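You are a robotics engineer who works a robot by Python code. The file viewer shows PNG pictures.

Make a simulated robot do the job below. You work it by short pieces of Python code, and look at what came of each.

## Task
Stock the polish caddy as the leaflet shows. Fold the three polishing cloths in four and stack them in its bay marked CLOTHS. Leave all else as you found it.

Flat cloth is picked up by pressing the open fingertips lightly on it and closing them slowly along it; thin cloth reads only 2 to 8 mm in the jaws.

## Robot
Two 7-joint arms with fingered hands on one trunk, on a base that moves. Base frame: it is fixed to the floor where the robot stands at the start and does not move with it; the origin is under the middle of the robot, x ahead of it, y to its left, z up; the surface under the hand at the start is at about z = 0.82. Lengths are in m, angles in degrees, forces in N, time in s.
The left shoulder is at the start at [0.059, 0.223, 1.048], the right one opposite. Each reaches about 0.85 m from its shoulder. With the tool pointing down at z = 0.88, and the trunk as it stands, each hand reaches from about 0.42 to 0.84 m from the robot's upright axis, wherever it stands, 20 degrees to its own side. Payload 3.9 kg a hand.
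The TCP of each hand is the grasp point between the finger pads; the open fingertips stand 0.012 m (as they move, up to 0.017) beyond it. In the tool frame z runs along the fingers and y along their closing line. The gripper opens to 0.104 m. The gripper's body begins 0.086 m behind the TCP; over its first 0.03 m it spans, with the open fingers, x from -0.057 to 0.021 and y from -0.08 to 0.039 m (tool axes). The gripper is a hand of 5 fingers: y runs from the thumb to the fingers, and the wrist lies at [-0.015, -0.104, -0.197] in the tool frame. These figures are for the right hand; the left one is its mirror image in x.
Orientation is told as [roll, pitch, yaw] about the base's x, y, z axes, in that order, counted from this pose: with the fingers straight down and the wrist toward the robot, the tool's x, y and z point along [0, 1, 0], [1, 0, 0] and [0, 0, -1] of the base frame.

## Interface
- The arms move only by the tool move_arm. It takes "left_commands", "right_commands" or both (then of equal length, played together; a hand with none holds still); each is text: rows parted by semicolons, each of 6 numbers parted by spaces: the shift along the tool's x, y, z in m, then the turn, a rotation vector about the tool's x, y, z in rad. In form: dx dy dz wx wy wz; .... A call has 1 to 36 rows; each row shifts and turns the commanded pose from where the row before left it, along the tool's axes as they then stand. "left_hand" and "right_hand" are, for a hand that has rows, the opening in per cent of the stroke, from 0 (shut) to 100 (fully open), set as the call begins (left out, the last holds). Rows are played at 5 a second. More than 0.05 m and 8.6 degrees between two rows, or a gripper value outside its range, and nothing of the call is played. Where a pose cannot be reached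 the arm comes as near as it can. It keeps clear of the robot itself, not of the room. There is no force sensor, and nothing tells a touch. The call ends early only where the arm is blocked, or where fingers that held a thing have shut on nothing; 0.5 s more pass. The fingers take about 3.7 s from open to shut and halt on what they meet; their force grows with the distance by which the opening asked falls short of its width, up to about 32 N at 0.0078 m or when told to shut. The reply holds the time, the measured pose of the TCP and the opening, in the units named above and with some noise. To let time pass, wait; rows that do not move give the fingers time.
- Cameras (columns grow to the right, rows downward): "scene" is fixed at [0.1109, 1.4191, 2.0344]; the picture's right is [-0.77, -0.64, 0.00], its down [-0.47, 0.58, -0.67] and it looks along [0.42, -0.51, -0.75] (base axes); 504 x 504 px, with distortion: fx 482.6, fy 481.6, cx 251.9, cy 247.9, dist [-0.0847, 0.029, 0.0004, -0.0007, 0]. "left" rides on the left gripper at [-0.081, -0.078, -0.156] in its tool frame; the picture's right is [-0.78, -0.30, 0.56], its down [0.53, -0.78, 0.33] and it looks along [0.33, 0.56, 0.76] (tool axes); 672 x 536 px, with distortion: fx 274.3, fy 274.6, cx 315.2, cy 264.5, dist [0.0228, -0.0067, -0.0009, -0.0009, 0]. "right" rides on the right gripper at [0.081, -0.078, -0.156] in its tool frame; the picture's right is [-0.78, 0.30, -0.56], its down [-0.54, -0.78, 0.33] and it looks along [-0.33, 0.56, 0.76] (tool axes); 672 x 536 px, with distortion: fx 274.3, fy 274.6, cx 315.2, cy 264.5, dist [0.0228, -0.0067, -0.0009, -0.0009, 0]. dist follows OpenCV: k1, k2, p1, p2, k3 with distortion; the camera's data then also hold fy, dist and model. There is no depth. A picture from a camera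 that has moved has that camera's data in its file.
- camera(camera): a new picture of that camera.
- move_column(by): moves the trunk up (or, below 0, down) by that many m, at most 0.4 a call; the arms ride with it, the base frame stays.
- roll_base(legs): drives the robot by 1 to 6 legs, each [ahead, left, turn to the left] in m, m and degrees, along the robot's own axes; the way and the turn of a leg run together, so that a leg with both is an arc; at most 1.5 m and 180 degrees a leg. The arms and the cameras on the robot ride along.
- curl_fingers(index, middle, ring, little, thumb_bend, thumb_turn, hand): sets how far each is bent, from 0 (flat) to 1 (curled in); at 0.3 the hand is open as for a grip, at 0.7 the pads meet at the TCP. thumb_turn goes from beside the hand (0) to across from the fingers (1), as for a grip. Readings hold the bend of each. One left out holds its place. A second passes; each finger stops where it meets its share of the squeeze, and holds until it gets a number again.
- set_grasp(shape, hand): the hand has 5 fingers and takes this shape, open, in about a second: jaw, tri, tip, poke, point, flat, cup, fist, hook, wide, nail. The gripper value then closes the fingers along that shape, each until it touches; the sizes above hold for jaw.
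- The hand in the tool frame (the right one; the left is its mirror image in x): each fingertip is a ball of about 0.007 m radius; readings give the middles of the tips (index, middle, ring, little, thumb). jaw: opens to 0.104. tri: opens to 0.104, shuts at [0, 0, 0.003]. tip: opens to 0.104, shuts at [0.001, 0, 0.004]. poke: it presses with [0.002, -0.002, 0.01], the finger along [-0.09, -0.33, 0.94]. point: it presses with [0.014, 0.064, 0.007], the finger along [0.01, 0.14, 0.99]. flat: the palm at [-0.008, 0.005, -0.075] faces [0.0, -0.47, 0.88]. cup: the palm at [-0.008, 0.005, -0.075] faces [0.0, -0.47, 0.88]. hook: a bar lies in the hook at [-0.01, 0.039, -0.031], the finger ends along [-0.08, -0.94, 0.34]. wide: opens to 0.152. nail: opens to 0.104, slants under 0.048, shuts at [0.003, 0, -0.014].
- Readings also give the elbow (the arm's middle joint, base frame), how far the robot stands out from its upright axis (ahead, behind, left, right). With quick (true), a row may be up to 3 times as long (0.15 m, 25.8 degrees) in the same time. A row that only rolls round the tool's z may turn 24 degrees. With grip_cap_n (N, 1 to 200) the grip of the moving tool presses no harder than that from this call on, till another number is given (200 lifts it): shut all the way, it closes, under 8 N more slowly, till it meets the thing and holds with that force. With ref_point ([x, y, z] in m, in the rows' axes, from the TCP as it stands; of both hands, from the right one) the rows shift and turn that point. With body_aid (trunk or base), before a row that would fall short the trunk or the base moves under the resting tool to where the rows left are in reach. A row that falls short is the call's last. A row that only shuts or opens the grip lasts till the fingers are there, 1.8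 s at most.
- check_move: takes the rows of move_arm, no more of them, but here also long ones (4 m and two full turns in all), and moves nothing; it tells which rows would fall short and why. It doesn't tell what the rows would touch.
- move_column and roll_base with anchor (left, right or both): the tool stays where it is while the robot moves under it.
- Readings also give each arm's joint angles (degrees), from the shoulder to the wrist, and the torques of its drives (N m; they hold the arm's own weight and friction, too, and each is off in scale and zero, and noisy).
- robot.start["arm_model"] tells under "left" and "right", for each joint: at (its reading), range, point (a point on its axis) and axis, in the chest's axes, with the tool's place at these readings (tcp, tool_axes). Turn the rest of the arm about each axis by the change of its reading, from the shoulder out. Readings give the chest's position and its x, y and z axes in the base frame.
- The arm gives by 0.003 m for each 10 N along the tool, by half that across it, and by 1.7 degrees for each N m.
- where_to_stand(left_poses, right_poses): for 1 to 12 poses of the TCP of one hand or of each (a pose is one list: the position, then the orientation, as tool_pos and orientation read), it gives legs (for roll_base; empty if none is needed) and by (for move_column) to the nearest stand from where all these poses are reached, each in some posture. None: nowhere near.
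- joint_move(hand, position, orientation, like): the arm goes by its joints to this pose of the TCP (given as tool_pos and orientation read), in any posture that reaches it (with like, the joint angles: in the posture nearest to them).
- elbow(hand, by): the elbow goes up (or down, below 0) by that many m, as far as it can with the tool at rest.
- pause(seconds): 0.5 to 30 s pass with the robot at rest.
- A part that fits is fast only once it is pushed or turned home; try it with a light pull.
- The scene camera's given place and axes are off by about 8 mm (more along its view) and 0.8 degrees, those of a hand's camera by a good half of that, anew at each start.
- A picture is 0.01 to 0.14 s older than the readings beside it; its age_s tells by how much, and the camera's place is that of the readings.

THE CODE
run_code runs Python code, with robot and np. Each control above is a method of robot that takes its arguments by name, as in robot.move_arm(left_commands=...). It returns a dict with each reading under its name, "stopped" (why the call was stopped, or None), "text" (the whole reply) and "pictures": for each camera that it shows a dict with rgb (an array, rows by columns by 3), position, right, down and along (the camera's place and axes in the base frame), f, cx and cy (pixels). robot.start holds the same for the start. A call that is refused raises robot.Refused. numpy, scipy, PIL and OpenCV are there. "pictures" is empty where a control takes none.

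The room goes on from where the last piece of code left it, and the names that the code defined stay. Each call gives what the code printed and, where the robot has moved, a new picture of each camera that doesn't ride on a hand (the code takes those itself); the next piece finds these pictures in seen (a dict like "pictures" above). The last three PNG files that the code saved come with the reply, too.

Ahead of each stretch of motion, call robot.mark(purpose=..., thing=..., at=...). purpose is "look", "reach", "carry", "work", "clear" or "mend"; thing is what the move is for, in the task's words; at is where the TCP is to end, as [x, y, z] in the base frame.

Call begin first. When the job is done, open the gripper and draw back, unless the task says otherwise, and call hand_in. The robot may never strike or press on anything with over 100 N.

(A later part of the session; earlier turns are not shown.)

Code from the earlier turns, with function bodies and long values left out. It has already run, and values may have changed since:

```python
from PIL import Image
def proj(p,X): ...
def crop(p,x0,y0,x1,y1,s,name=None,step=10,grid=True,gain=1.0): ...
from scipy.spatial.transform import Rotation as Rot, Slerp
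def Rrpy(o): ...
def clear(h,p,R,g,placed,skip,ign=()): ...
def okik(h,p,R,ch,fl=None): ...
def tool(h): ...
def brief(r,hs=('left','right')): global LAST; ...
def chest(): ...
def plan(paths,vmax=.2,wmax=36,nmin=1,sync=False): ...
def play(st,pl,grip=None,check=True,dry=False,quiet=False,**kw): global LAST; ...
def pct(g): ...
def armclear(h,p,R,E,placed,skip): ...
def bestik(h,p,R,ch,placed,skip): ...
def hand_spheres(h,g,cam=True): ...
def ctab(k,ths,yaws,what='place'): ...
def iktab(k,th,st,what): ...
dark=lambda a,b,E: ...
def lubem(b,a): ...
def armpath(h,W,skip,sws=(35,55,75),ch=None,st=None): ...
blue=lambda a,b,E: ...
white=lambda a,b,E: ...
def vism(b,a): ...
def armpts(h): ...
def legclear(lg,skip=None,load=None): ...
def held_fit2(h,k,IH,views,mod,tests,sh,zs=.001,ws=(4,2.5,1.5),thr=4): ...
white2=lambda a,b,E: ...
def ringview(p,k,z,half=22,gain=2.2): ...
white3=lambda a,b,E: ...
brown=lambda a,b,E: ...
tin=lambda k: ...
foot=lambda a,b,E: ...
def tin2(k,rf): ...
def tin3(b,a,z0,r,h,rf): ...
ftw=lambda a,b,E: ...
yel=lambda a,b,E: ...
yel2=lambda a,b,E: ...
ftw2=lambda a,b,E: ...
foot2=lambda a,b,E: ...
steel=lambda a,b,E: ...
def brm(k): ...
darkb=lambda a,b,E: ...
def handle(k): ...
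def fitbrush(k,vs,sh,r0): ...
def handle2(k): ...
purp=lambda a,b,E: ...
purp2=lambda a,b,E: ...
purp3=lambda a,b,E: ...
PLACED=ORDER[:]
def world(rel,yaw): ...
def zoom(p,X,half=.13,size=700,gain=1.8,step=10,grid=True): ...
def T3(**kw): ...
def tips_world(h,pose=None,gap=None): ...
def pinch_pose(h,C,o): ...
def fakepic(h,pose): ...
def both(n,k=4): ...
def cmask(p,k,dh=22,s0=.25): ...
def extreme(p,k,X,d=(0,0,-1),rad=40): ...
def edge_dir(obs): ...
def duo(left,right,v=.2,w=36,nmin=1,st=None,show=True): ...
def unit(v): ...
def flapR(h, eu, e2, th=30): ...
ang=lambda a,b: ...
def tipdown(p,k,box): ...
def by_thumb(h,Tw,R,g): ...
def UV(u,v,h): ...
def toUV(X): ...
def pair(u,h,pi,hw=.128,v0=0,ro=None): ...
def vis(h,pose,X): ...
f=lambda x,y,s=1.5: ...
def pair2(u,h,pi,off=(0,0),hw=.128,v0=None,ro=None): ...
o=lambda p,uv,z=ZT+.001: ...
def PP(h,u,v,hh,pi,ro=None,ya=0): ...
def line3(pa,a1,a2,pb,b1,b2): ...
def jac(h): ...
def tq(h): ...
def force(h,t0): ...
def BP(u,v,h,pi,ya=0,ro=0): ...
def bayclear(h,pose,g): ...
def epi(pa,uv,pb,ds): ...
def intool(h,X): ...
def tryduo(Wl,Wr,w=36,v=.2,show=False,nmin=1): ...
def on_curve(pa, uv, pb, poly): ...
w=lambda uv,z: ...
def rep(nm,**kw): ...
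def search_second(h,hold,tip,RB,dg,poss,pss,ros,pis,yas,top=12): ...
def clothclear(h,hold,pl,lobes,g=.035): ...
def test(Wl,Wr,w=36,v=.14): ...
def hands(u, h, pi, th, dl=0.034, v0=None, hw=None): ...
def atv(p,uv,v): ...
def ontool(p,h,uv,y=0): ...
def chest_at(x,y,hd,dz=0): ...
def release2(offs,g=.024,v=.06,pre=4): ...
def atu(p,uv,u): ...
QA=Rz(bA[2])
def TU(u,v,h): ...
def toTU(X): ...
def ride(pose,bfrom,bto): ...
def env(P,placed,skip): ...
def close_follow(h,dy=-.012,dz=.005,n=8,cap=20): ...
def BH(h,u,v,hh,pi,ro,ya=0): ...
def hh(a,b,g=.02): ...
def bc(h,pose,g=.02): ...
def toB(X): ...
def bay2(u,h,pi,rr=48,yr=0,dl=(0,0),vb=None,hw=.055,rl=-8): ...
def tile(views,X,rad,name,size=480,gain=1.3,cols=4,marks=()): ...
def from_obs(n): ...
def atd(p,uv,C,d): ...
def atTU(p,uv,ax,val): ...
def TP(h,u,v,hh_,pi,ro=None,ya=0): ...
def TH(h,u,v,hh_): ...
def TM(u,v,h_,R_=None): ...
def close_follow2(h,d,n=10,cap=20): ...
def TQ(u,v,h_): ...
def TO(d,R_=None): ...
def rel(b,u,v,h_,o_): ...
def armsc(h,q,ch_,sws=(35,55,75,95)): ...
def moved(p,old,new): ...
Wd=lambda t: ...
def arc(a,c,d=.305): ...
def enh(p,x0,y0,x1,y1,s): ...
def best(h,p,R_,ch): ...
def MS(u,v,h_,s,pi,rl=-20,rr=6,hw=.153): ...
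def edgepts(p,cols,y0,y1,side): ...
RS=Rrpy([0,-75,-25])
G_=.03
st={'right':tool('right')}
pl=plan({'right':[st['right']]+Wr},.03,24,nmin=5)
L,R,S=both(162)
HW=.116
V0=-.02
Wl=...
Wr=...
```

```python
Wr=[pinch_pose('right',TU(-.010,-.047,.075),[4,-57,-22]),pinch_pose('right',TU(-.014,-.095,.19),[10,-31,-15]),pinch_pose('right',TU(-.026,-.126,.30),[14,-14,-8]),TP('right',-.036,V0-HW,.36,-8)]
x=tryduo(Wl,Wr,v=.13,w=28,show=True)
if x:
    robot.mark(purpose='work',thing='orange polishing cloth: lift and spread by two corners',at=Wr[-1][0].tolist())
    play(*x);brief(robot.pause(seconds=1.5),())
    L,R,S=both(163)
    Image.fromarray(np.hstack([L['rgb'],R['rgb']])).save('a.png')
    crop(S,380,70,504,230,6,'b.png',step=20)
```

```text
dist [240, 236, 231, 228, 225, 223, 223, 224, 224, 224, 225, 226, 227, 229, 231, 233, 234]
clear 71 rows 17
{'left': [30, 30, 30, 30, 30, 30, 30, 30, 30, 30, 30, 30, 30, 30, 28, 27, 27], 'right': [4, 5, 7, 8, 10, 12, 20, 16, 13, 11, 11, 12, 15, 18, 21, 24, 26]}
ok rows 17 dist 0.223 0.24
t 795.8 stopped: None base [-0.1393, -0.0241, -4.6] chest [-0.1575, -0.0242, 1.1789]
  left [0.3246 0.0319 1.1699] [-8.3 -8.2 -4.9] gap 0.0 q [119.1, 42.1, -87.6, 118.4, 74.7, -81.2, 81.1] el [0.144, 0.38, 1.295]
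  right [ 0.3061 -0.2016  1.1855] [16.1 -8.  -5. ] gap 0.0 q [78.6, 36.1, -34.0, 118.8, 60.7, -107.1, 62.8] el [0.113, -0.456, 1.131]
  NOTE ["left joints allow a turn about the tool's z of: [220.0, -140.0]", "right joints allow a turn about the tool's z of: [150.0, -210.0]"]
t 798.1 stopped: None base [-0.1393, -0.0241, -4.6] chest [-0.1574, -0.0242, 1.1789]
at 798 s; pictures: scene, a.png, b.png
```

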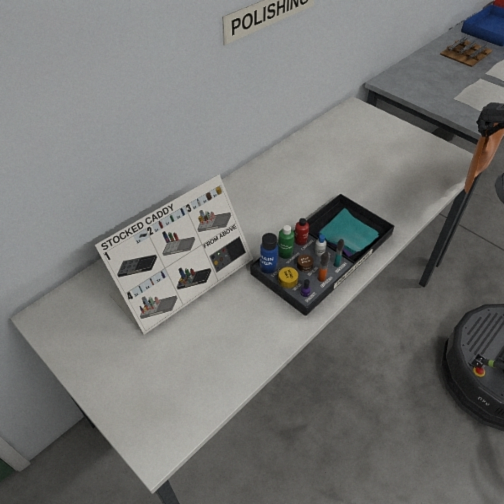

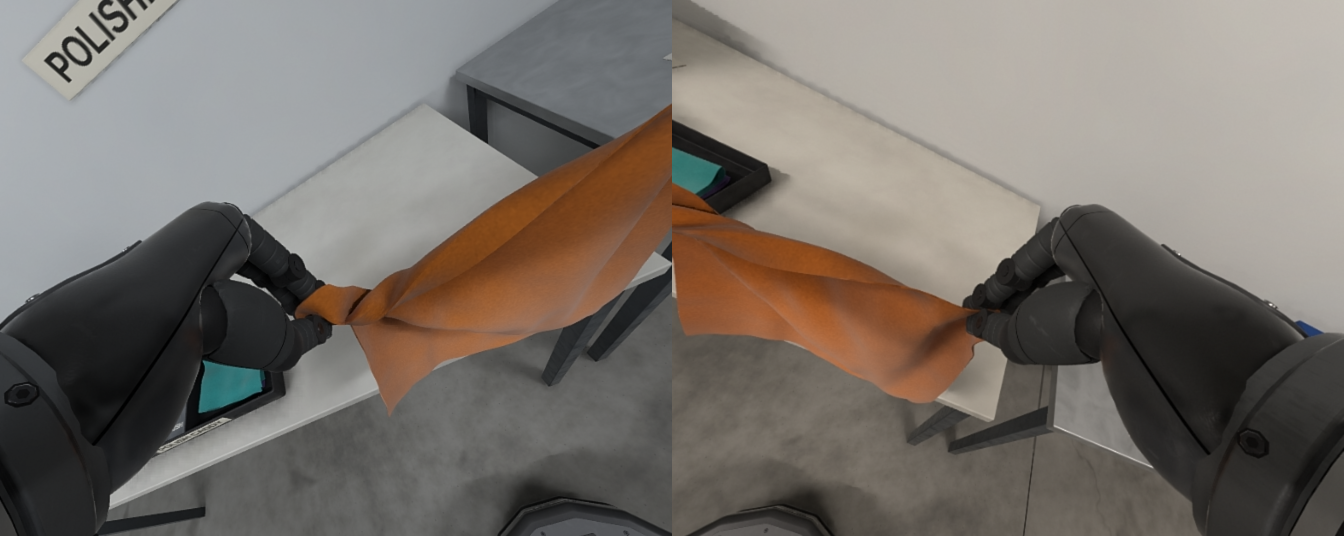

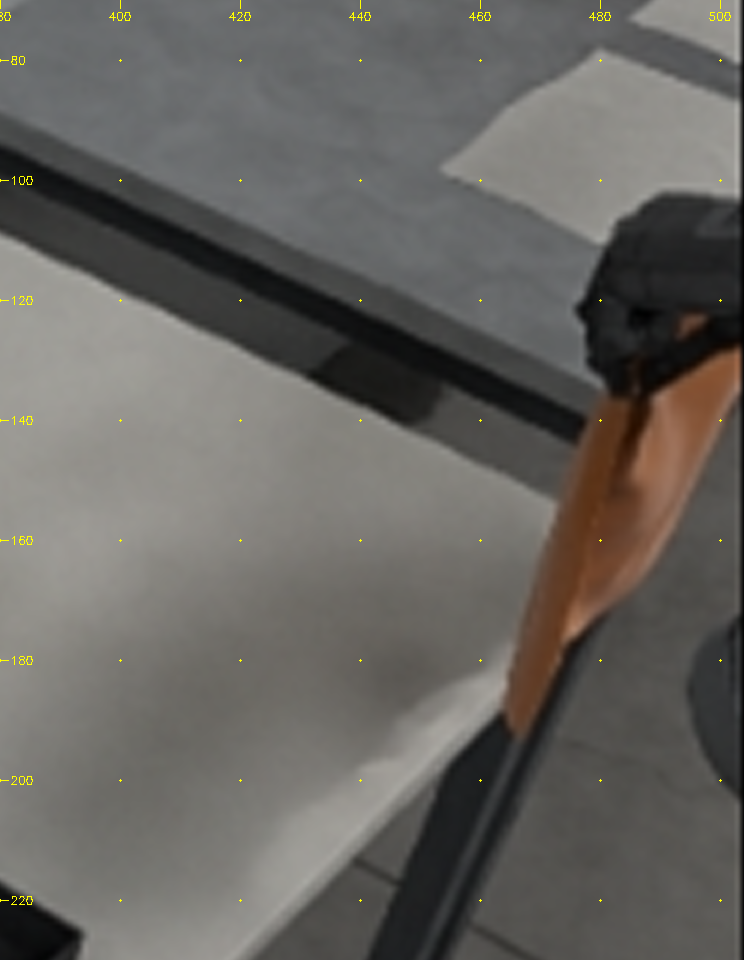

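```python
crop(L,280,90,672,440,4.5,'a.png',step=20,gain=1.4)
crop(R,0,160,360,430,5,'b.png',step=20,gain=1.4)
lp=tool('left')[0]
X=rep('C2',L163=(391,415),R163=(14,333));print(toTU(X))
X=rep('C2',L163=(391,415),R163=(14,333),S163=(466.5,192.5));print(toTU(X))
print(tq() if False else '', toTU(lp),toTU(tool('right')[0]))
```

```text
C2 [0.2945 0.0556 0.9673] err 0.5 rel [-0.03   0.024 -0.203] d 0.206
[-0.07    0.1171  0.1451]
C2 [0.2973 0.0601 0.9562] err 2.0 rel [-0.027  0.028 -0.214] d 0.217
[-0.0675  0.1218  0.1339]
 [-0.038   0.0961  0.3478] [-0.0364 -0.1381  0.3633]
at 798 s; pictures: a.png, b.png
```

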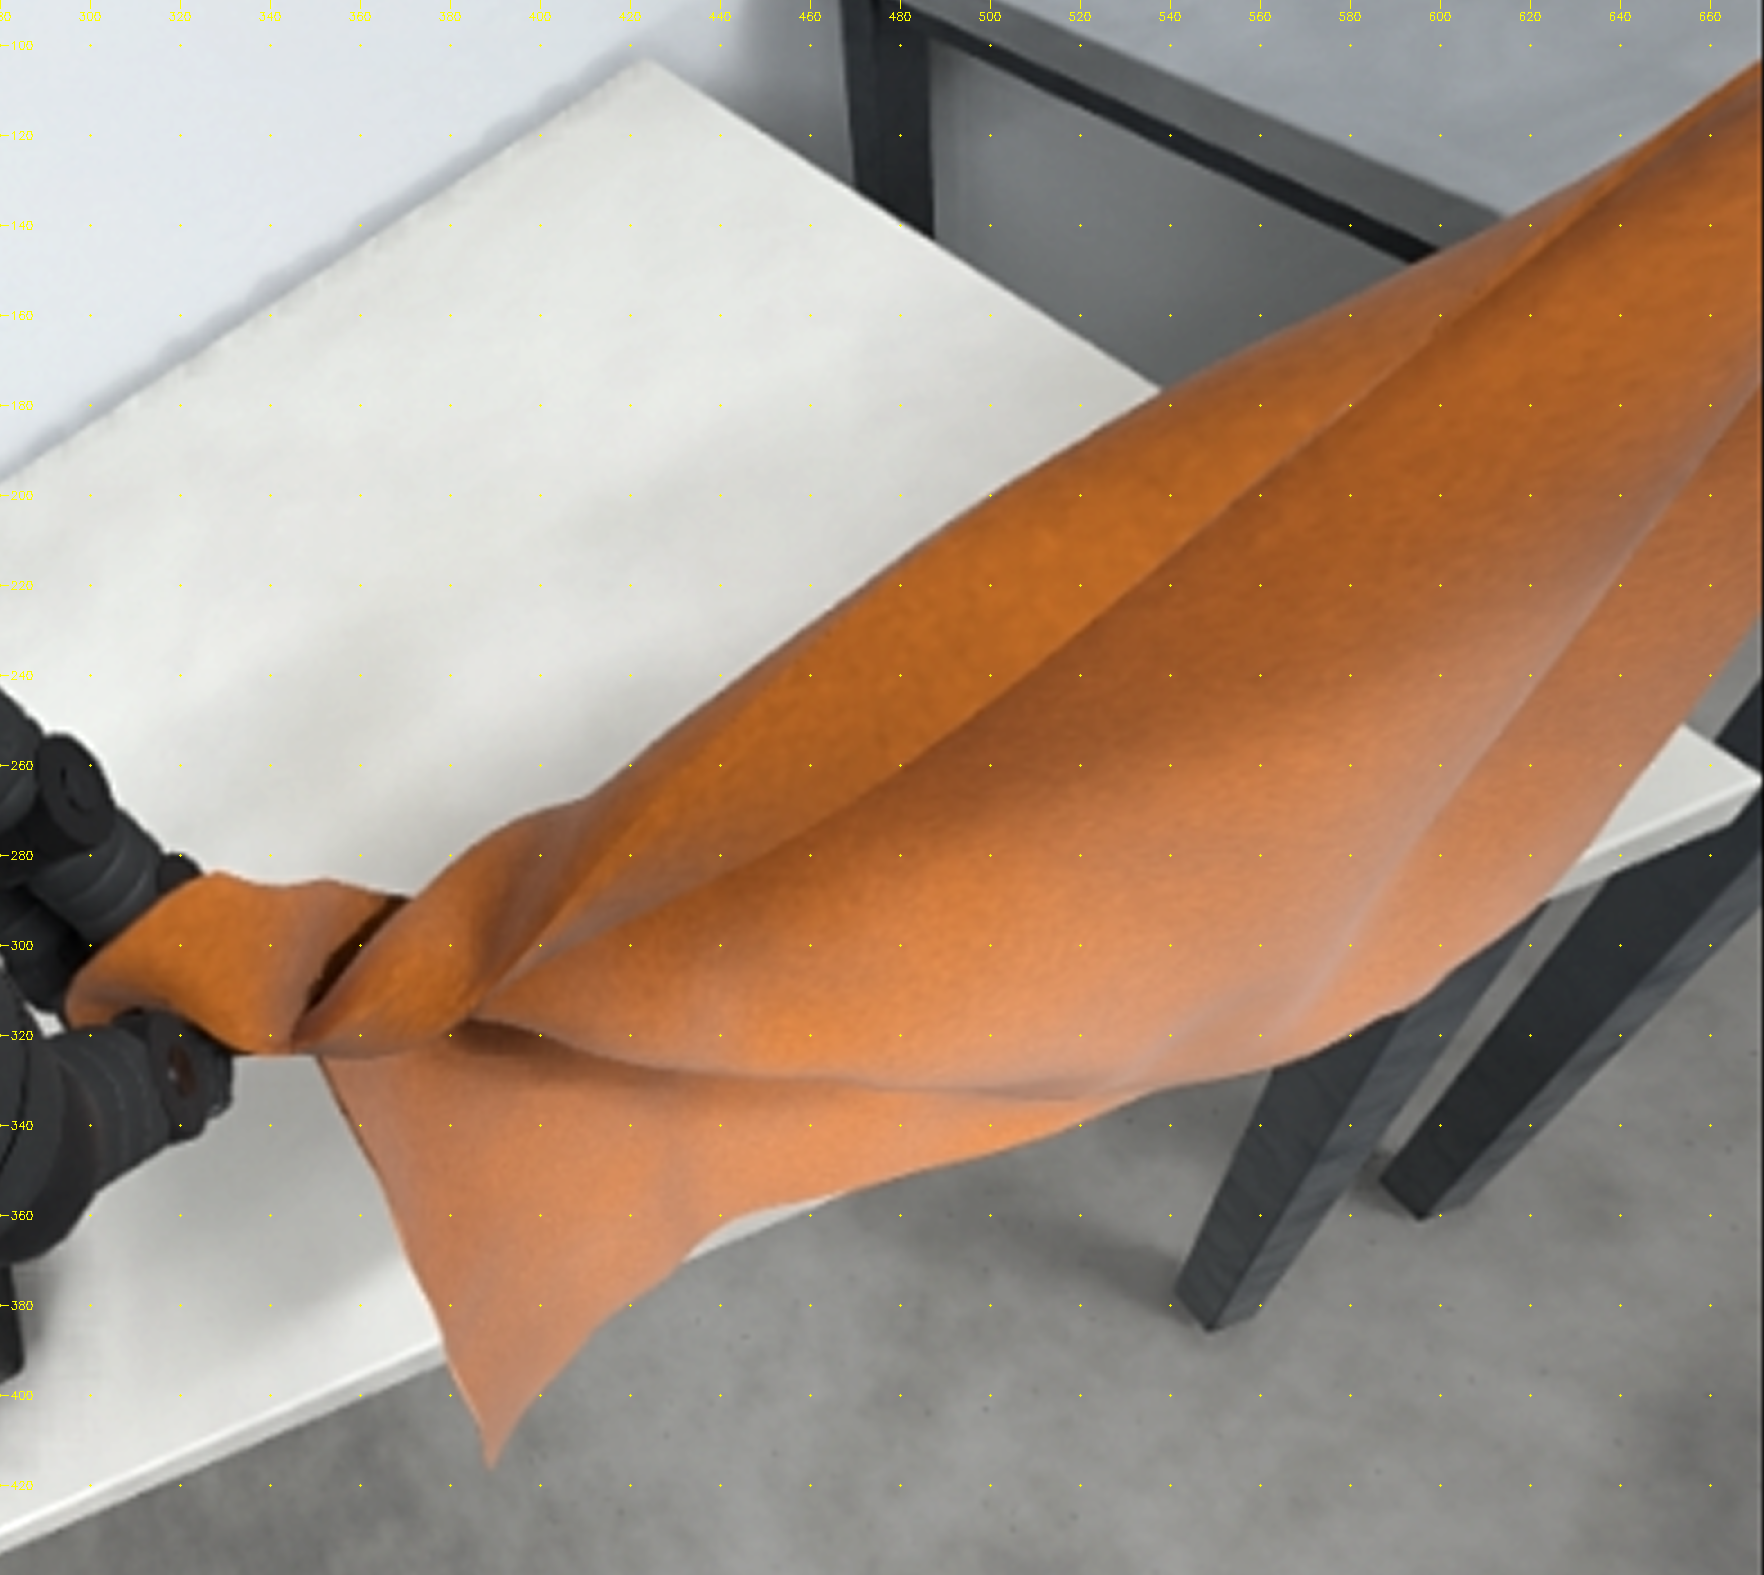

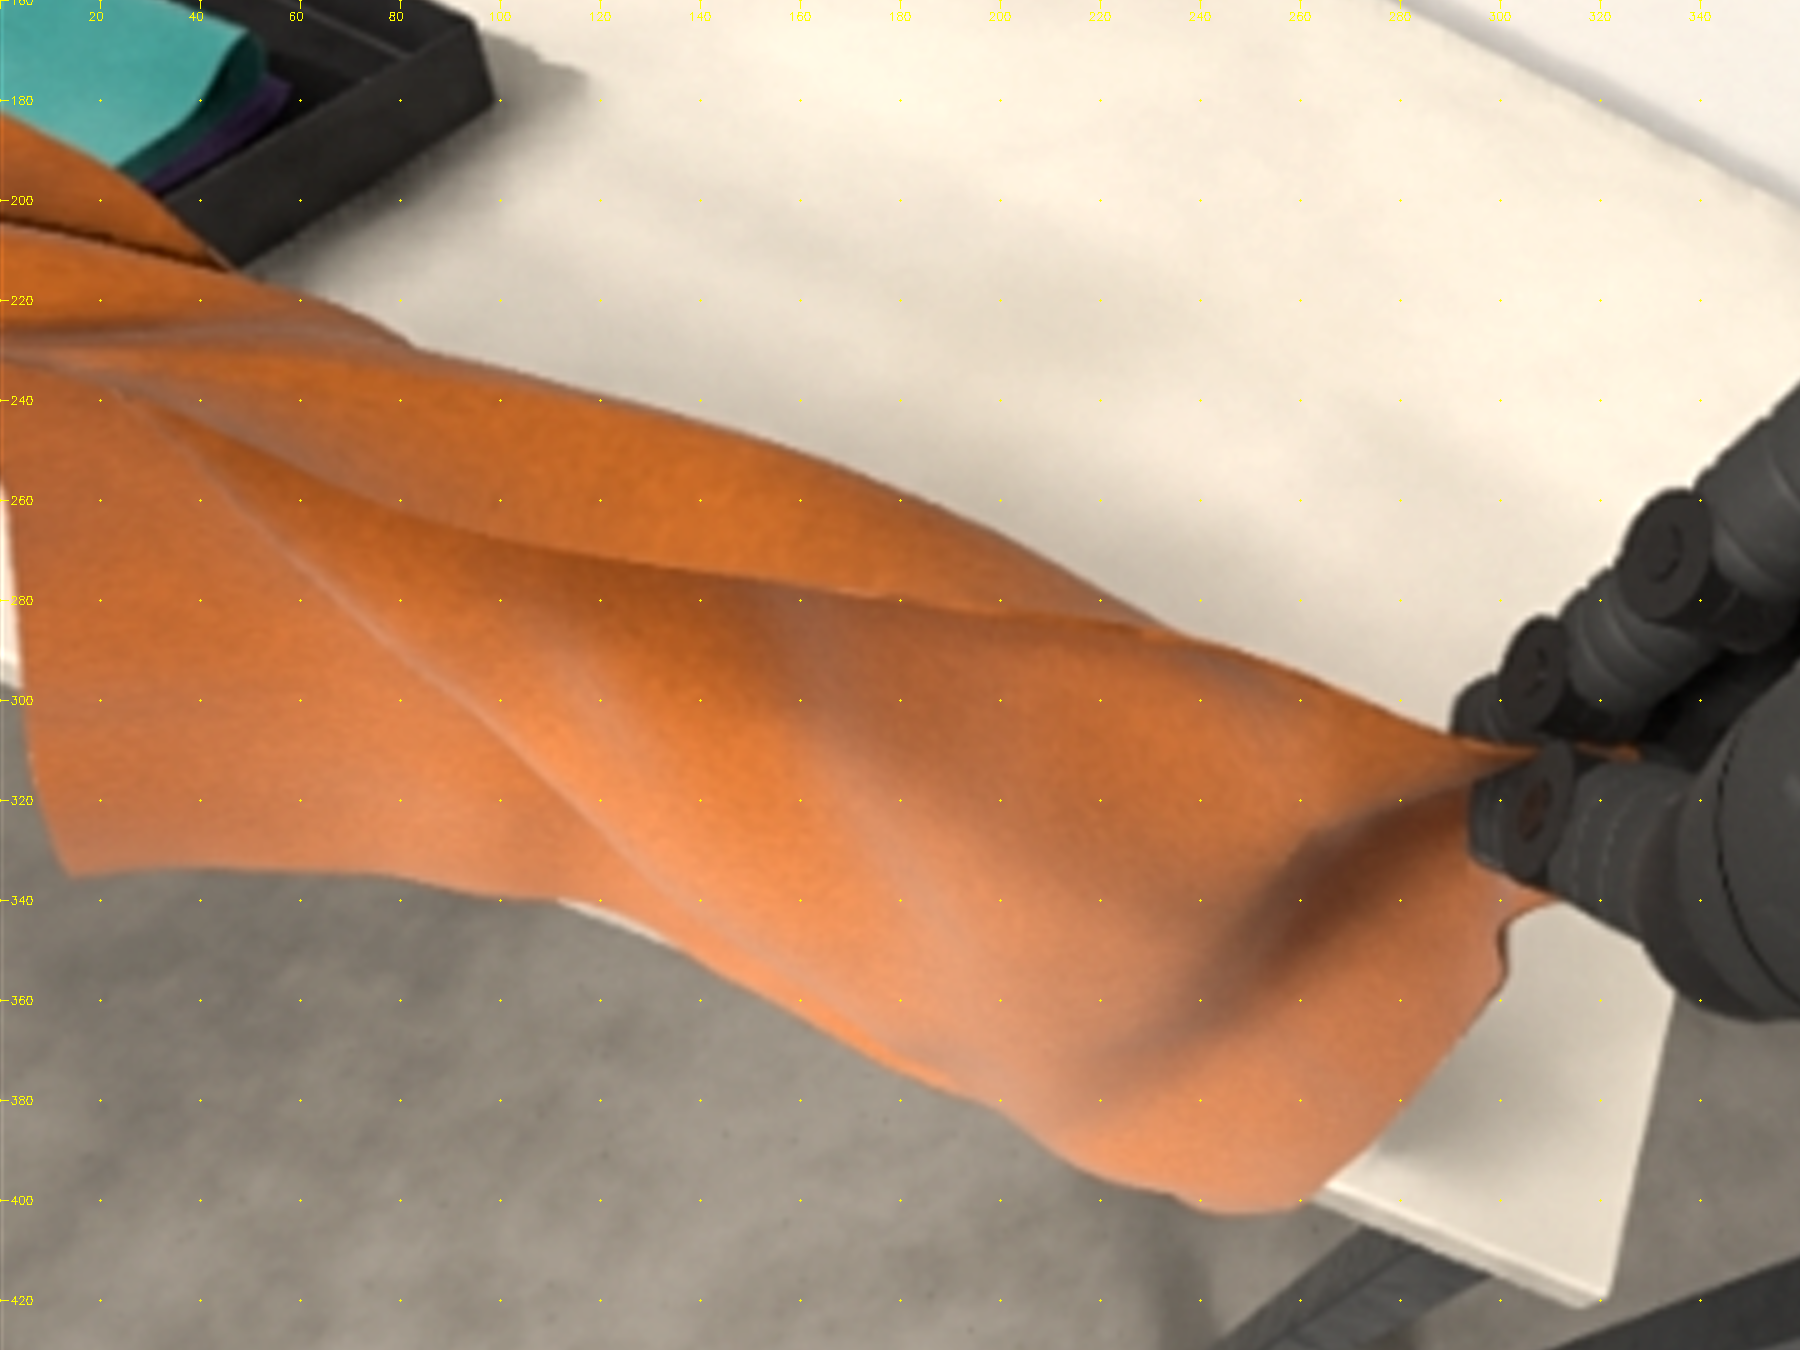

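```python
def patchL(R_):
    e1=R_[:,2];e2=-R_[:,0]*1.0
    if (Rrpy([0,0,0])[:,0]@[0,1,0])<0: e2=-e2
    return np.c_[e1,e2,np.cross(e1,e2)]
def bodyF(th):
    # th: direction in which the cloth leaves the top edge: 0 down, +90 away from robot
    t=np.radians(th);e1=QA@np.array([0,-1.,0]);e2=QA@np.array([np.sin(t),0,-np.cos(t)]);return np.c_[e1,e2,np.cross(e1,e2)]
def twist(R_,th):
    H=patchL(R_);B=bodyF(th);q=Rot.from_matrix(H.T@B).as_quat();d=np.array([1,1,0])/2**.5
    tw=2*np.degrees(np.arctan2(q[:3]@d,q[3]));sw=ang(H@d,B@d);return tw,sw
R_=tool('left')[1]
for th in(-50,-10,0,10,45,90): print(th,np.round(twist(R_,th)))
print(np.round(twist(Rrpy([-45,30,-5]),90)))
```

```text
-50 [134.  38.]
-10 [166.  14.]
0 [174.  10.]
10 [181.   8.]
45 [208.  25.]
90 [247.  51.]
[-60.  45.]
at 798 s; pictures: none, as the robot has not moved
```

```python
def tw2(R_,th):
    t,s=twist(R_,th);t=(t+330)%360-330;return t,s
ch=chest()
def handgap(Pl,Pr,g=0.):
    A=hand_spheres('left',g);B=hand_spheres('right',g);PA=A[:,:3]@Pl[1].T+Pl[0];PB=B[:,:3]@Pr[1].T+Pr[0]
    return (np.linalg.norm(PA[:,None]-PB[None],axis=2)-A[:,3][:,None]-B[:,3][None]).min()
for nm,(u,h_,th,pr) in {'hang':(-.04,.27,-5,-8),'drape':(.19,.11,-50,-8),'mid':(.11,.10,45,-14),'end':(.03,.025,88,-27)}.items():
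    res=[];Pr=TP('right',u,V0-.112,h_,pr,20)
    for ro in range(-60,16,15):
        for pi in range(-10,61,10):
            for ya in range(-30,91,15):
                Pl=TP('left',u,V0+.112,h_,pi,ro,ya);t,s=tw2(Pl[1],th)
                if s>65: continue
                m=okik('left',*Pl,ch,0)
                if m<10: continue
                g=handgap(Pl,Pr);c=clear('left',*Pl,0.,PLACED,None)[0]
                if g<.025 or c<.008: continue
                res.append((round(t),round(s),ro,pi,ya,round(m),round(g*1000),round(c*1000)))
    res.sort(key=lambda r:-r[0]);print(nm,len(res))
    for r in res[:8]+res[20:100:20]: print('  ',r)
```

```text
hang 228
   (-88, 50, 0, 60, 90, 28, 199, 239)
   (-90, 36, 15, 60, 90, 25, 199, 236)
   (-92, 49, 0, 50, 90, 23, 198, 247)
   (-92, 34, 15, 50, 90, 17, 198, 244)
   (-95, 54, -15, 60, 75, 30, 199, 239)
   (-96, 49, 0, 40, 90, 16, 194, 256)
   (-97, 40, 0, 60, 75, 30, 199, 237)
   (-99, 27, 15, 60, 75, 17, 199, 235)
   (-111, 28, 0, 50, 60, 20, 199, 245)
   (-125, 61, -60, 50, 15, 30, 201, 231)
   (-132, 19, 0, 30, 45, 11, 174, 260)
   (-141, 34, -30, 40, 15, 30, 199, 247)
drape 76
   (-180, 62, -15, 20, 45, 30, 152, 96)
   (-186, 57, -30, 30, 30, 30, 200, 93)
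   (-189, 49, -15, 20, 30, 30, 144, 96)
   (-190, 49, 0, 10, 30, 24, 90, 100)
   (-194, 64, 15, -10, 30, 17, 26, 101)
   (-195, 59, -30, 20, 30, 30, 170, 94)
   (-196, 57, -45, 30, 15, 30, 200, 87)
   (-196, 54, -15, 10, 30, 30, 112, 98)
   (-207, 45, 0, 0, 15, 30, 54, 101)
   (-220, 15, -15, 10, -15, 28, 131, 98)
   (-234, 33, 15, 0, -30, 30, 86, 100)
mid 299
   (-50, 60, -45, 60, 90, 14, 186, 59)
   (-50, 45, -30, 60, 90, 25, 199, 62)
   (-51, 30, -15, 60, 90, 30, 199, 65)
   (-52, 15, 0, 60, 90, 30, 199, 67)
   (-52, 5, 15, 60, 90, 18, 199, 65)
   (-53, 63, -60, 60, 75, 12, 196, 55)
   (-54, 48, -45, 60, 75, 30, 199, 59)
   (-56, 52, -60, 60, 60, 30, 200, 55)
   (-63, 31, -45, 60, 45, 30, 200, 59)
   (-70, 28, -30, 60, 30, 30, 200, 62)
   (-79, 38, -45, 40, 60, 30, 198, 72)
   (-86, 63, -60, 30, 75, 11, 139, 65)
end 129
   (-38, 33, 0, 40, 90, 30, 197, 9)
   (-40, 47, 15, 30, 90, 20, 196, 12)
   (-42, 31, 0, 40, 75, 30, 197, 9)
   (-46, 40, 0, 30, 90, 27, 195, 13)
   (-47, 36, 0, 40, 60, 30, 198, 9)
   (-47, 48, 15, 30, 75, 20, 195, 12)
   (-48, 54, 15, 20, 90, 13, 188, 13)
   (-51, 37, -15, 30, 90, 16, 167, 11)
   (-60, 42, -15, 20, 90, 11, 136, 11)
   (-71, 14, -30, 20, 45, 30, 189, 9)
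   (-82, 29, -15, 10, 45, 30, 147, 13)
   (-91, 63, -30, 10, -15, 30, 195, 10)
at 798 s; pictures: none, as the robot has not moved
```

```python
def H2(u,h_,ol,pr,du=0,dh=0,hw=.113,rr=18,v0=None):
    v0=V0 if v0 is None else v0
    return TP('left',u+du,v0+hw,h_+dh,ol[1],ol[0],ol[2]),TP('right',u,v0-hw,h_,pr,rr)
Ws=[H2(-.04,.335,[-13,12,20],-8,0,-.018),H2(-.042,.305,[-15,28,45],-8,0,-.022)]
x=tryduo([w[0] for w in Ws],[w[1] for w in Ws],v=.1,w=30,show=True)
print(tw2(Ws[-1][0][1],0))
if x:
    robot.mark(purpose='work',thing='orange polishing cloth: fold in half',at=Ws[-1][0][0].tolist())
    play(*x);brief(robot.pause(seconds=1.),())
    L,R,S=both(164)
    Image.fromarray(np.hstack([L['rgb'],R['rgb']])).save('a.png')
    crop(S,380,70,504,230,6,'b.png',step=20)
```

```text
dist [234, 232, 231, 230, 229, 229, 229, 229, 229, 229, 230, 230]
clear 81 rows 12
{'left': [27, 26, 25, 23, 22, 21, 21, 20, 20, 20, 20, 21], 'right': [25, 25, 24, 23, 22, 22, 21, 21, 20, 20, 19, 19]}
ok rows 12 dist 0.229 0.234
(np.float64(-130.64725722908895), np.float64(30.333572588981614))
t 801.0 stopped: None base [-0.1393, -0.0241, -4.6] chest [-0.157, -0.0245, 1.1782]
  left [0.3214 0.0313 1.108 ] [-14.5  27.9  40. ] gap 0.0 q [111.9, 37.5, -88.5, 104.2, 95.0, -92.1, 119.8] el [0.171, 0.356, 1.27]
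  right [ 0.3007 -0.1969  1.1303] [18.2 -7.9 -4.8] gap 0.0 q [73.6, 43.9, -40.9, 125.3, 60.2, -95.5, 68.2] el [0.08, -0.487, 1.114]
  NOTE ["left joints allow a turn about the tool's z of: [250.0, -100.0]", "right joints allow a turn about the tool's z of: [140.0, -220.0]"]
t 802.8 stopped: None base [-0.1393, -0.0241, -4.6] chest [-0.1571, -0.0244, 1.1782]
at 803 s; pictures: scene, a.png, b.png
```

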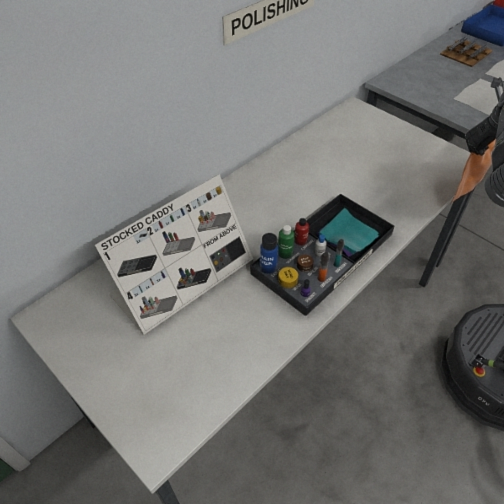

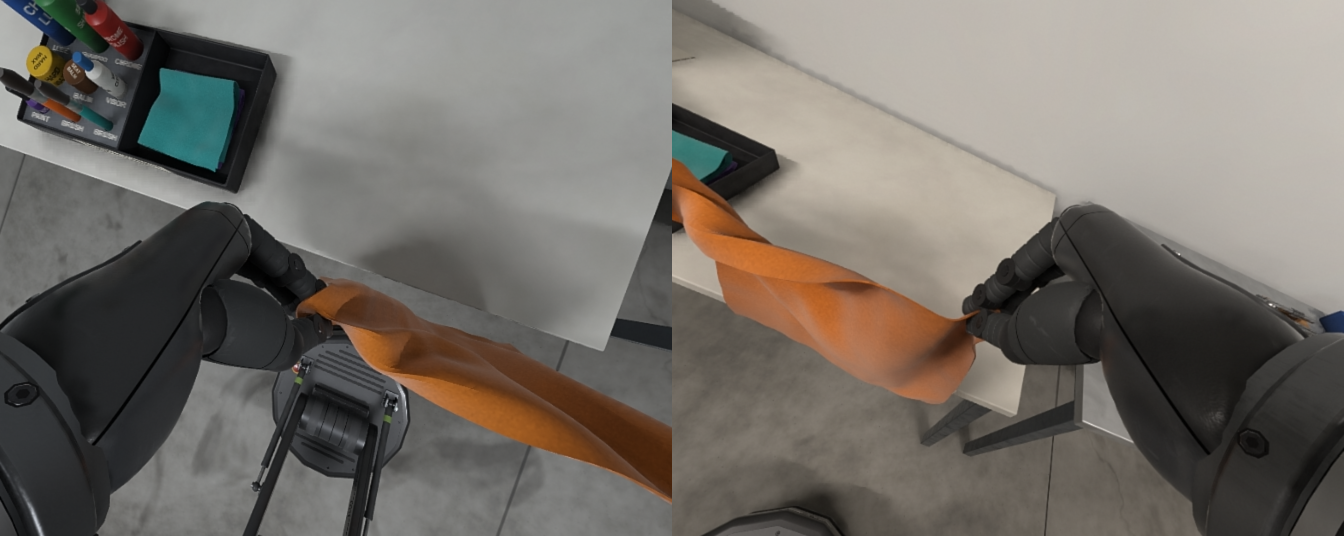

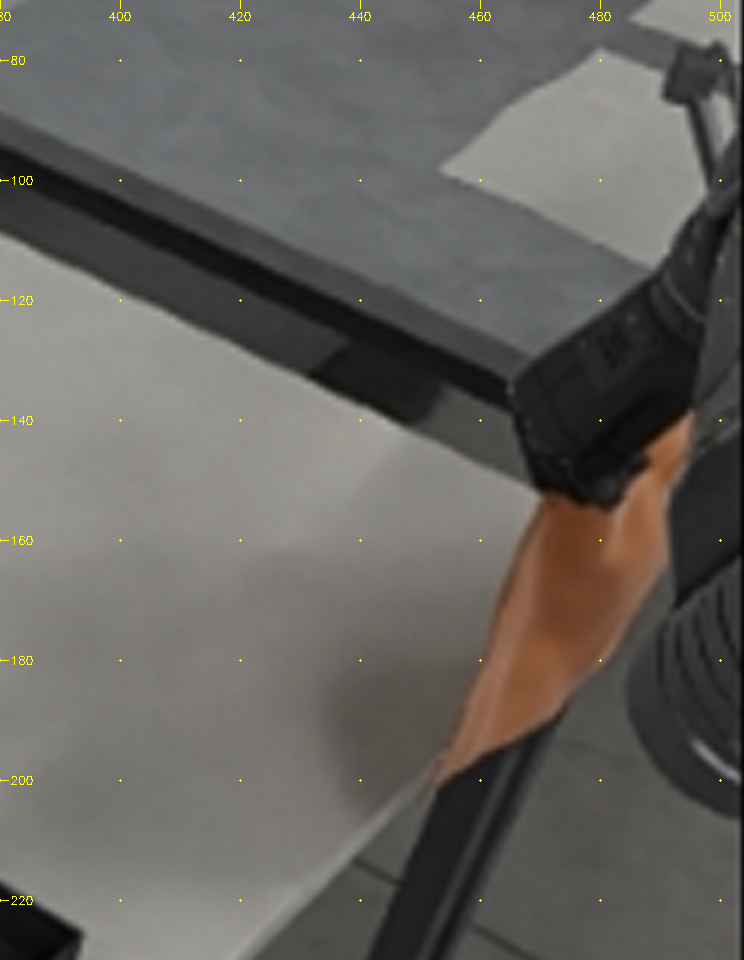

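```python
crop(L,280,250,672,520,4.5,'a.png',step=20,gain=1.5)
crop(R,0,150,360,430,5,'b.png',step=20,gain=1.4)
lp=tool('left')[0]
X=rep('C2',R164=(53,305),S164=(452.5,202));print(toTU(X),proj(L,X))
for v_ in(-.13,-.15,-.17,-.19):
    q=atTU(L,(518,349),1,v_);print(q,proj(R,TU(*q)),proj(S,TU(*q)))
```

```text
C2 [0.3295 0.0699 0.9032] err 2.4 rel [ 0.008  0.039 -0.205] d 0.209
[-0.0363  0.1344  0.081 ] [313.6987 281.026 ]
[-0.0286 -0.13    0.0957] [259.7811 379.3369] [485.4163 162.3648]
[-0.0307 -0.15    0.0592] [268.0682 393.7339] [484.8633 167.8677]
[-0.0329 -0.17    0.0226] [275.1984 406.2966] [484.3427 173.1891]
[-0.035  -0.19   -0.0139] [281.4662 417.2096] [483.8236 178.2762]
at 803 s; pictures: a.png, b.png
```

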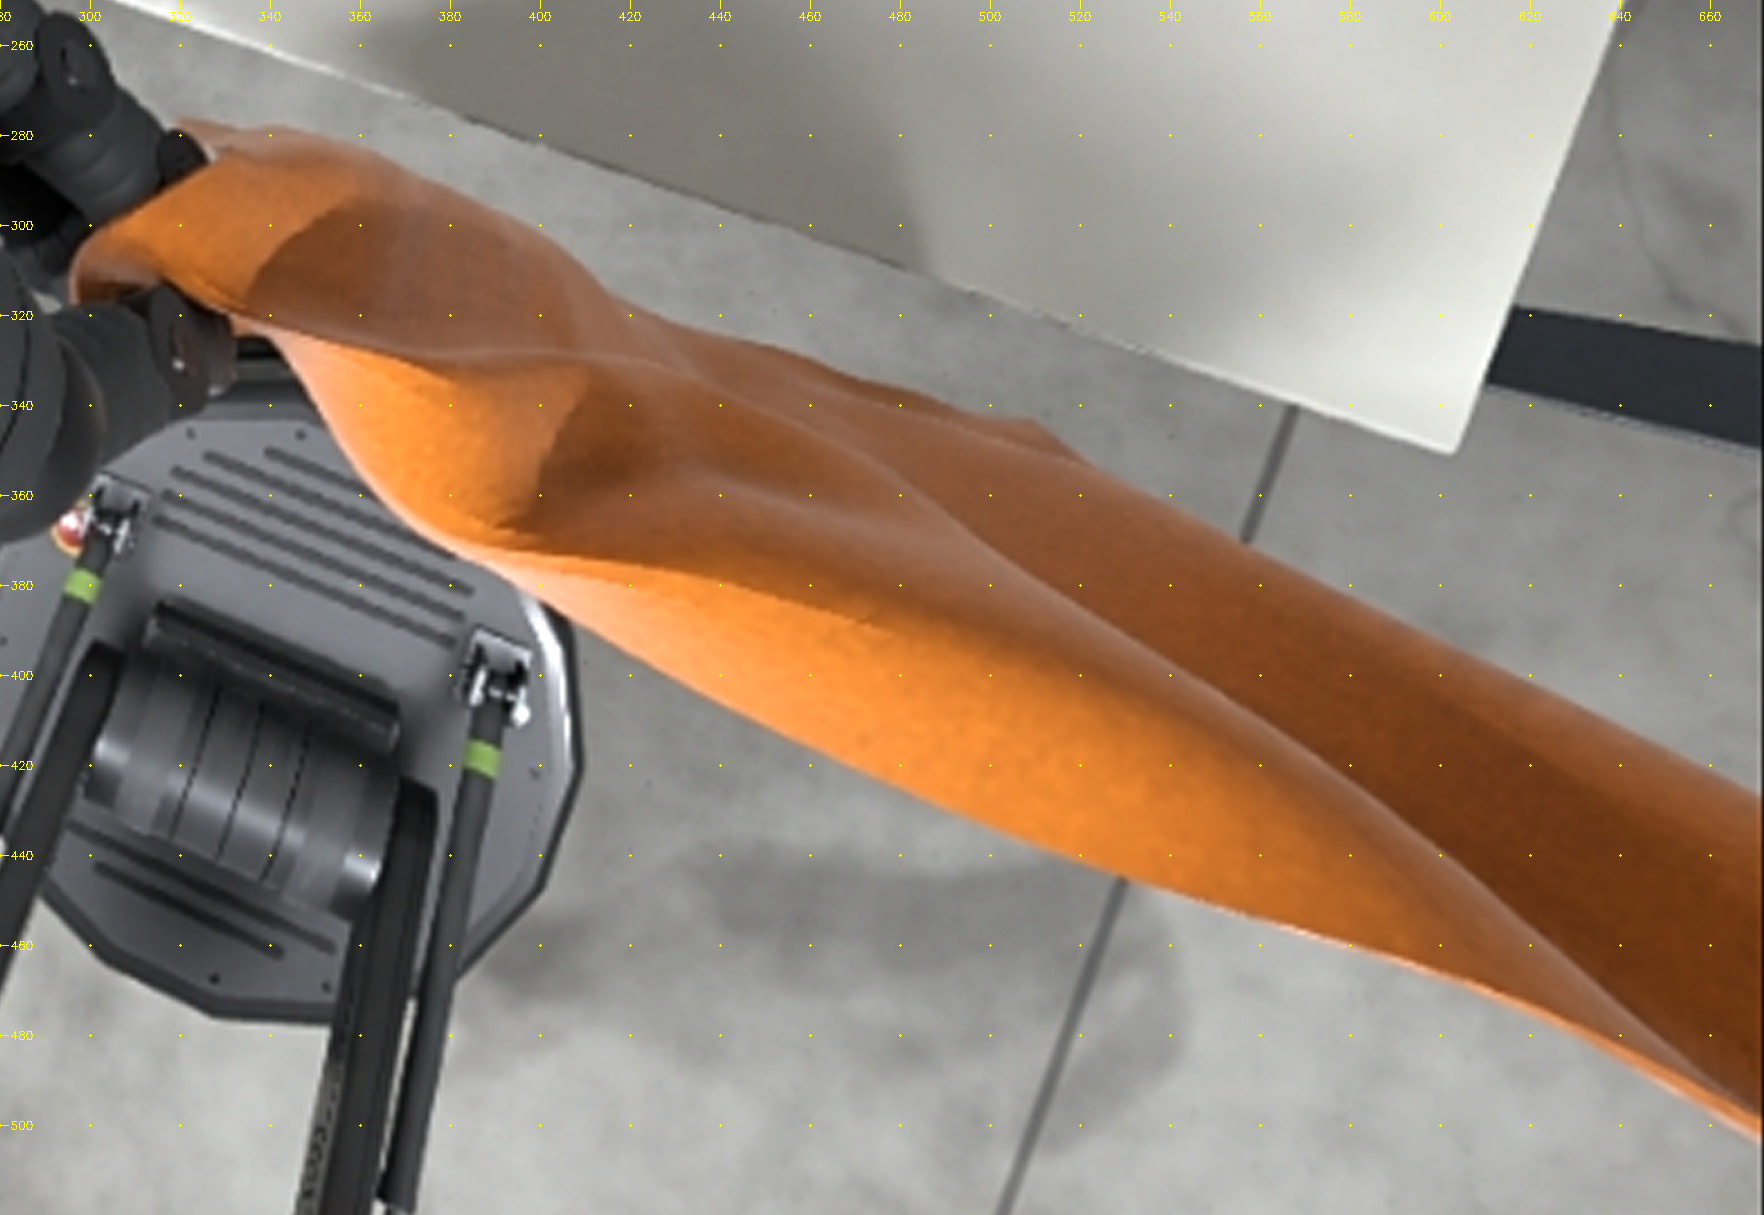

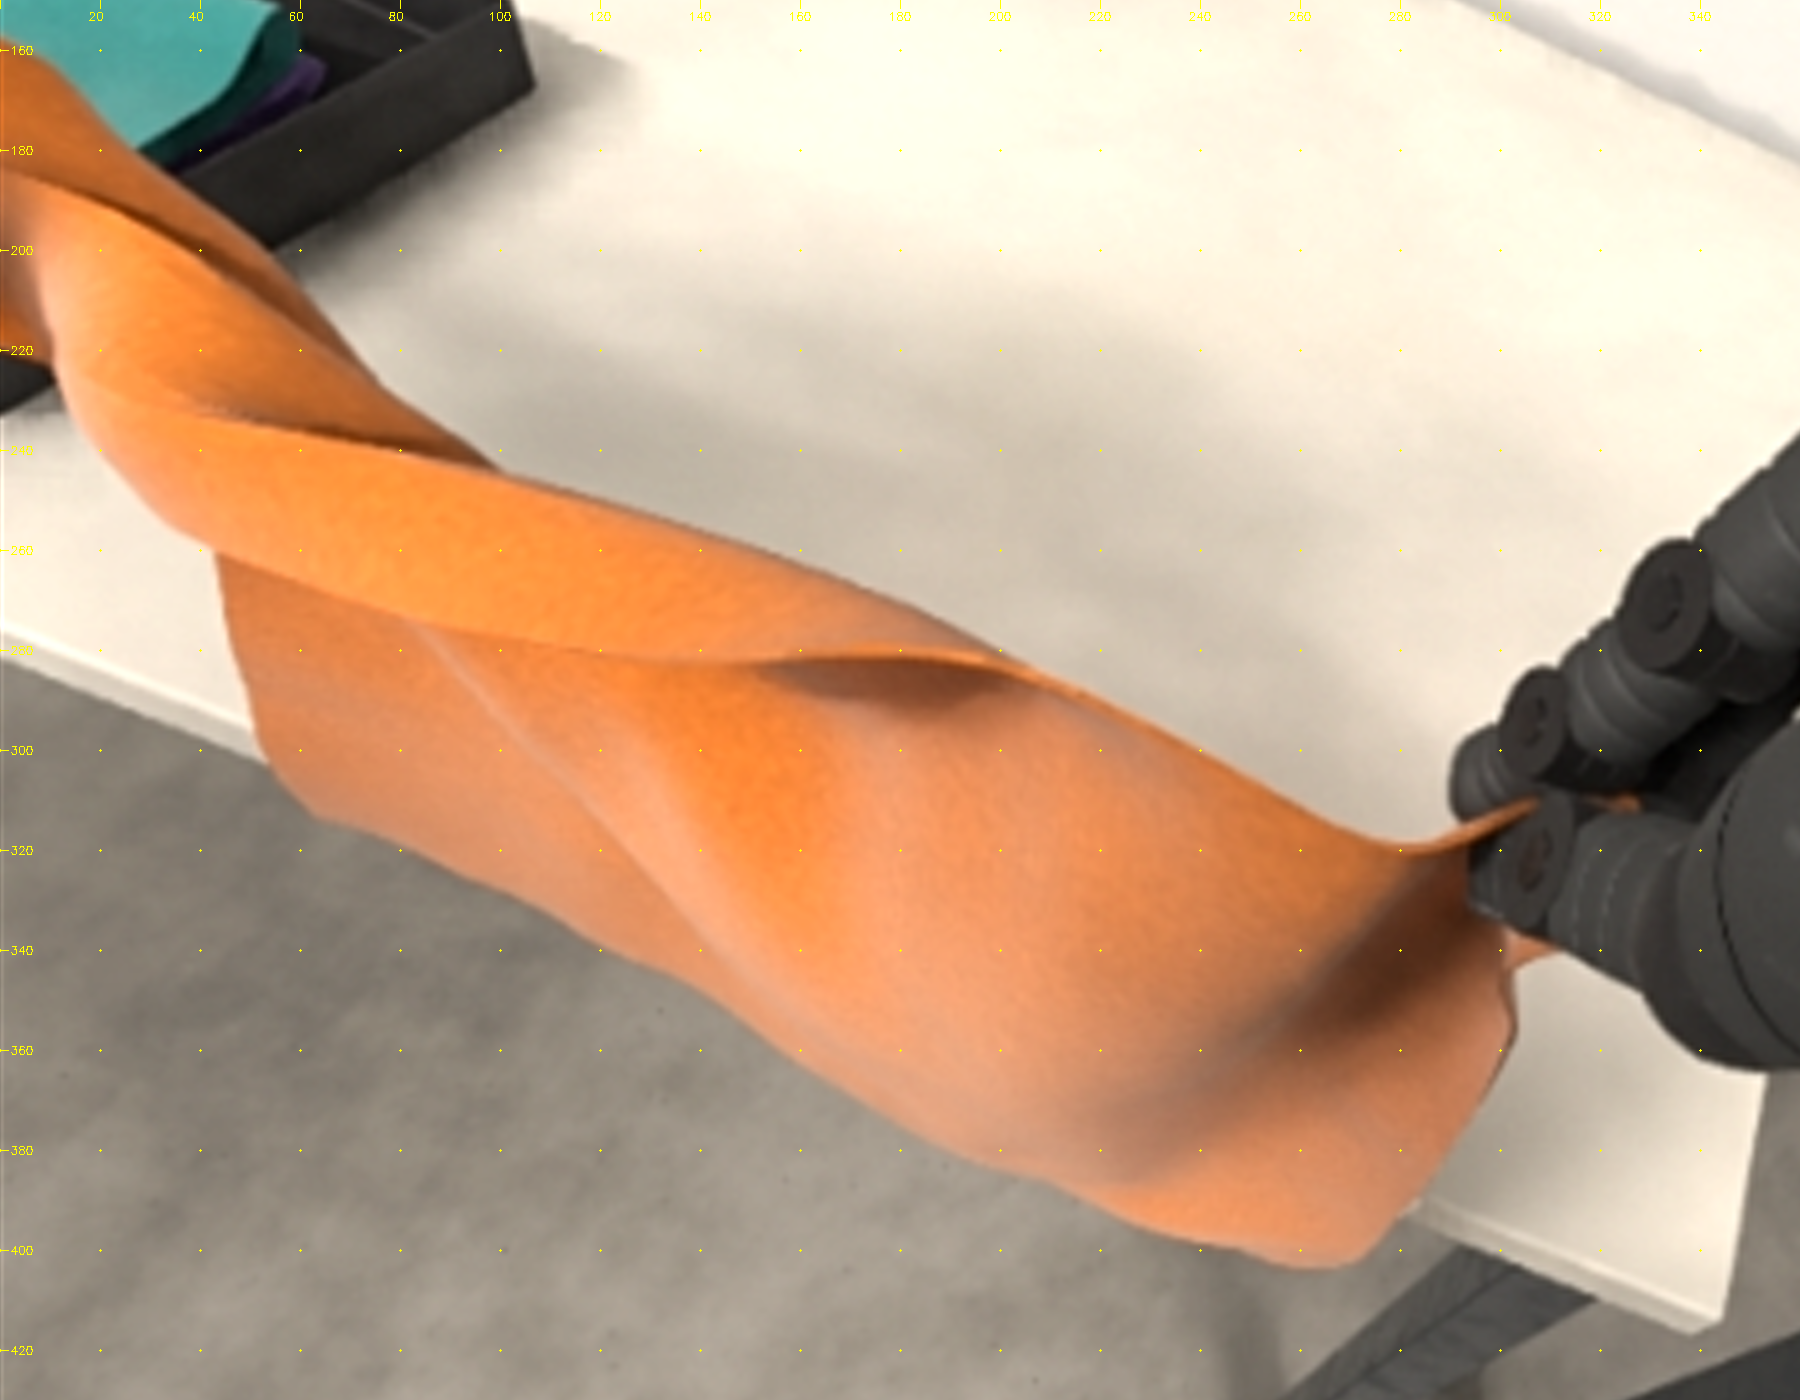

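```python
X=rep('C2',L164=(319,276.5),R164=(53,301),S164=(452.5,202));print(toTU(X))
X=rep('D',L164=(509,343),R164=(274,400));print(toTU(X))
def H3(l,r,ol,pr,hw=.111,rr=18,v0=None):
    v0=V0 if v0 is None else v0
    return TP('left',l[0],v0+hw,l[1],ol[1],ol[0],ol[2]),TP('right',r[0],v0-hw,r[1],pr,rr)
Ws=[H3((-.042,.215),(-.042,.262),[-15,28,45],-8),H3((-.032,.171),(-.032,.226),[-15,27,45],-8),H3((.014,.159),(.022,.214),[-15,26,45],-8),H3((.056,.143),(.078,.194),[-15,24,45],-8),H3((.09,.115),(.124,.15),[-15,22,45],-8),H3((.118,.088),(.163,.112),[-15,22,45],-8)]
x=tryduo([w[0] for w in Ws],[w[1] for w in Ws],v=.11,w=30,show=True)
armpath('left',[w[0] for w in Ws],None)
```

```text
C2 [0.3335 0.0682 0.9036] err 3.9 rel [ 0.012  0.037 -0.205] d 0.208
[-0.0321  0.133   0.0814]
D [ 0.3136 -0.2281  0.8362] err 2.7 rel [-0.008 -0.259 -0.272] d 0.376
[-0.0267 -0.1639  0.014 ]
dist [229, 227, 226, 226, 227, 231, 234, 234, 233, 233, 231, 230, 230, 230, 230, 230]
clear 125 rows 16
{'left': [21, 22, 24, 25, 27, 28, 29, 30, 30, 30, 30, 30, 30, 30, 30, 30], 'right': [18, 17, 16, 16, 19, 23, 28, 30, 30, 30, 30, 30, 30, 30, 30, 30]}
ok rows 16 dist 0.226 0.234
arm {35: (196, -21), 55: (216, -7), 75: (238, 9)}
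at 803 s; pictures: scene
```

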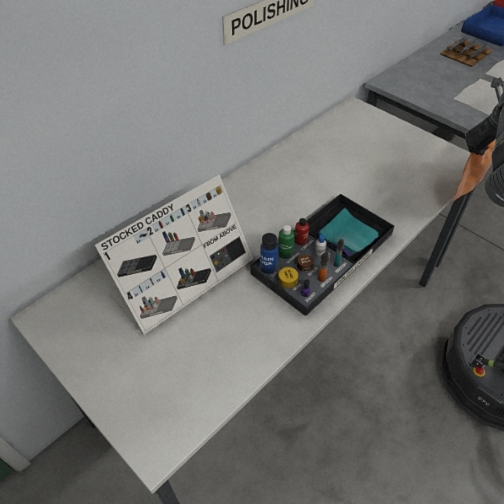

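```python
Ws=[H3((-.042,.218),(-.042,.262),[-15,28,45],-8,.1105),H3((-.032,.172),(-.032,.23),[-15,27,45],-8,.1095),H3((.014,.16),(.022,.219),[-15,26,45],-8,.1095),H3((.056,.143),(.078,.197),[-15,24,45],-8,.1095),H3((.09,.115),(.126,.153),[-15,22,45],-8,.11),H3((.118,.088),(.166,.114),[-15,22,45],-8,.11)]
x=tryduo([w[0] for w in Ws],[w[1] for w in Ws],v=.10,w=30,show=True)
if x:
    robot.mark(purpose='work',thing='orange polishing cloth: fold in half',at=Ws[-1][0][0].tolist())
    play(*x)
    L,R,S=both(165)
    Image.fromarray(np.hstack([L['rgb'],R['rgb']])).save('a.png')
    crop(S,380,110,504,230,7,'b.png',step=20)
```

```text
dist [229, 227, 226, 225, 224, 226, 231, 232, 232, 231, 231, 230, 229, 229, 229, 229, 229, 229]
clear 122 rows 18
{'left': [21, 22, 23, 25, 26, 27, 28, 29, 30, 30, 30, 30, 30, 30, 30, 30, 30, 30], 'right': [18, 17, 16, 16, 18, 21, 25, 29, 30, 30, 30, 30, 30, 30, 30, 30, 30, 30]}
ok rows 18 dist 0.224 0.232
t 807.0 stopped: None base [-0.1393, -0.0241, -4.6] chest [-0.1558, -0.0246, 1.1786]
  left [0.4805 0.0137 0.9135] [-15.3  22.2  39.9] gap 0.0 q [91.6, 22.2, -98.8, 70.5, 75.4, -70.3, 104.8] el [0.219, 0.274, 1.172]
  right [ 0.5076 -0.2127  0.9395] [17.9 -8.1 -5.2] gap 0.0 q [62.4, 29.2, -52.3, 78.7, 43.8, -58.6, 44.6] el [0.11, -0.417, 1.043]
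  NOTE ["left joints allow a turn about the tool's z of: [130.0, -50.0]", "right joints allow a turn about the tool's z of: [100.0, -80.0]"]
at 807 s; pictures: scene, a.png, b.png
```

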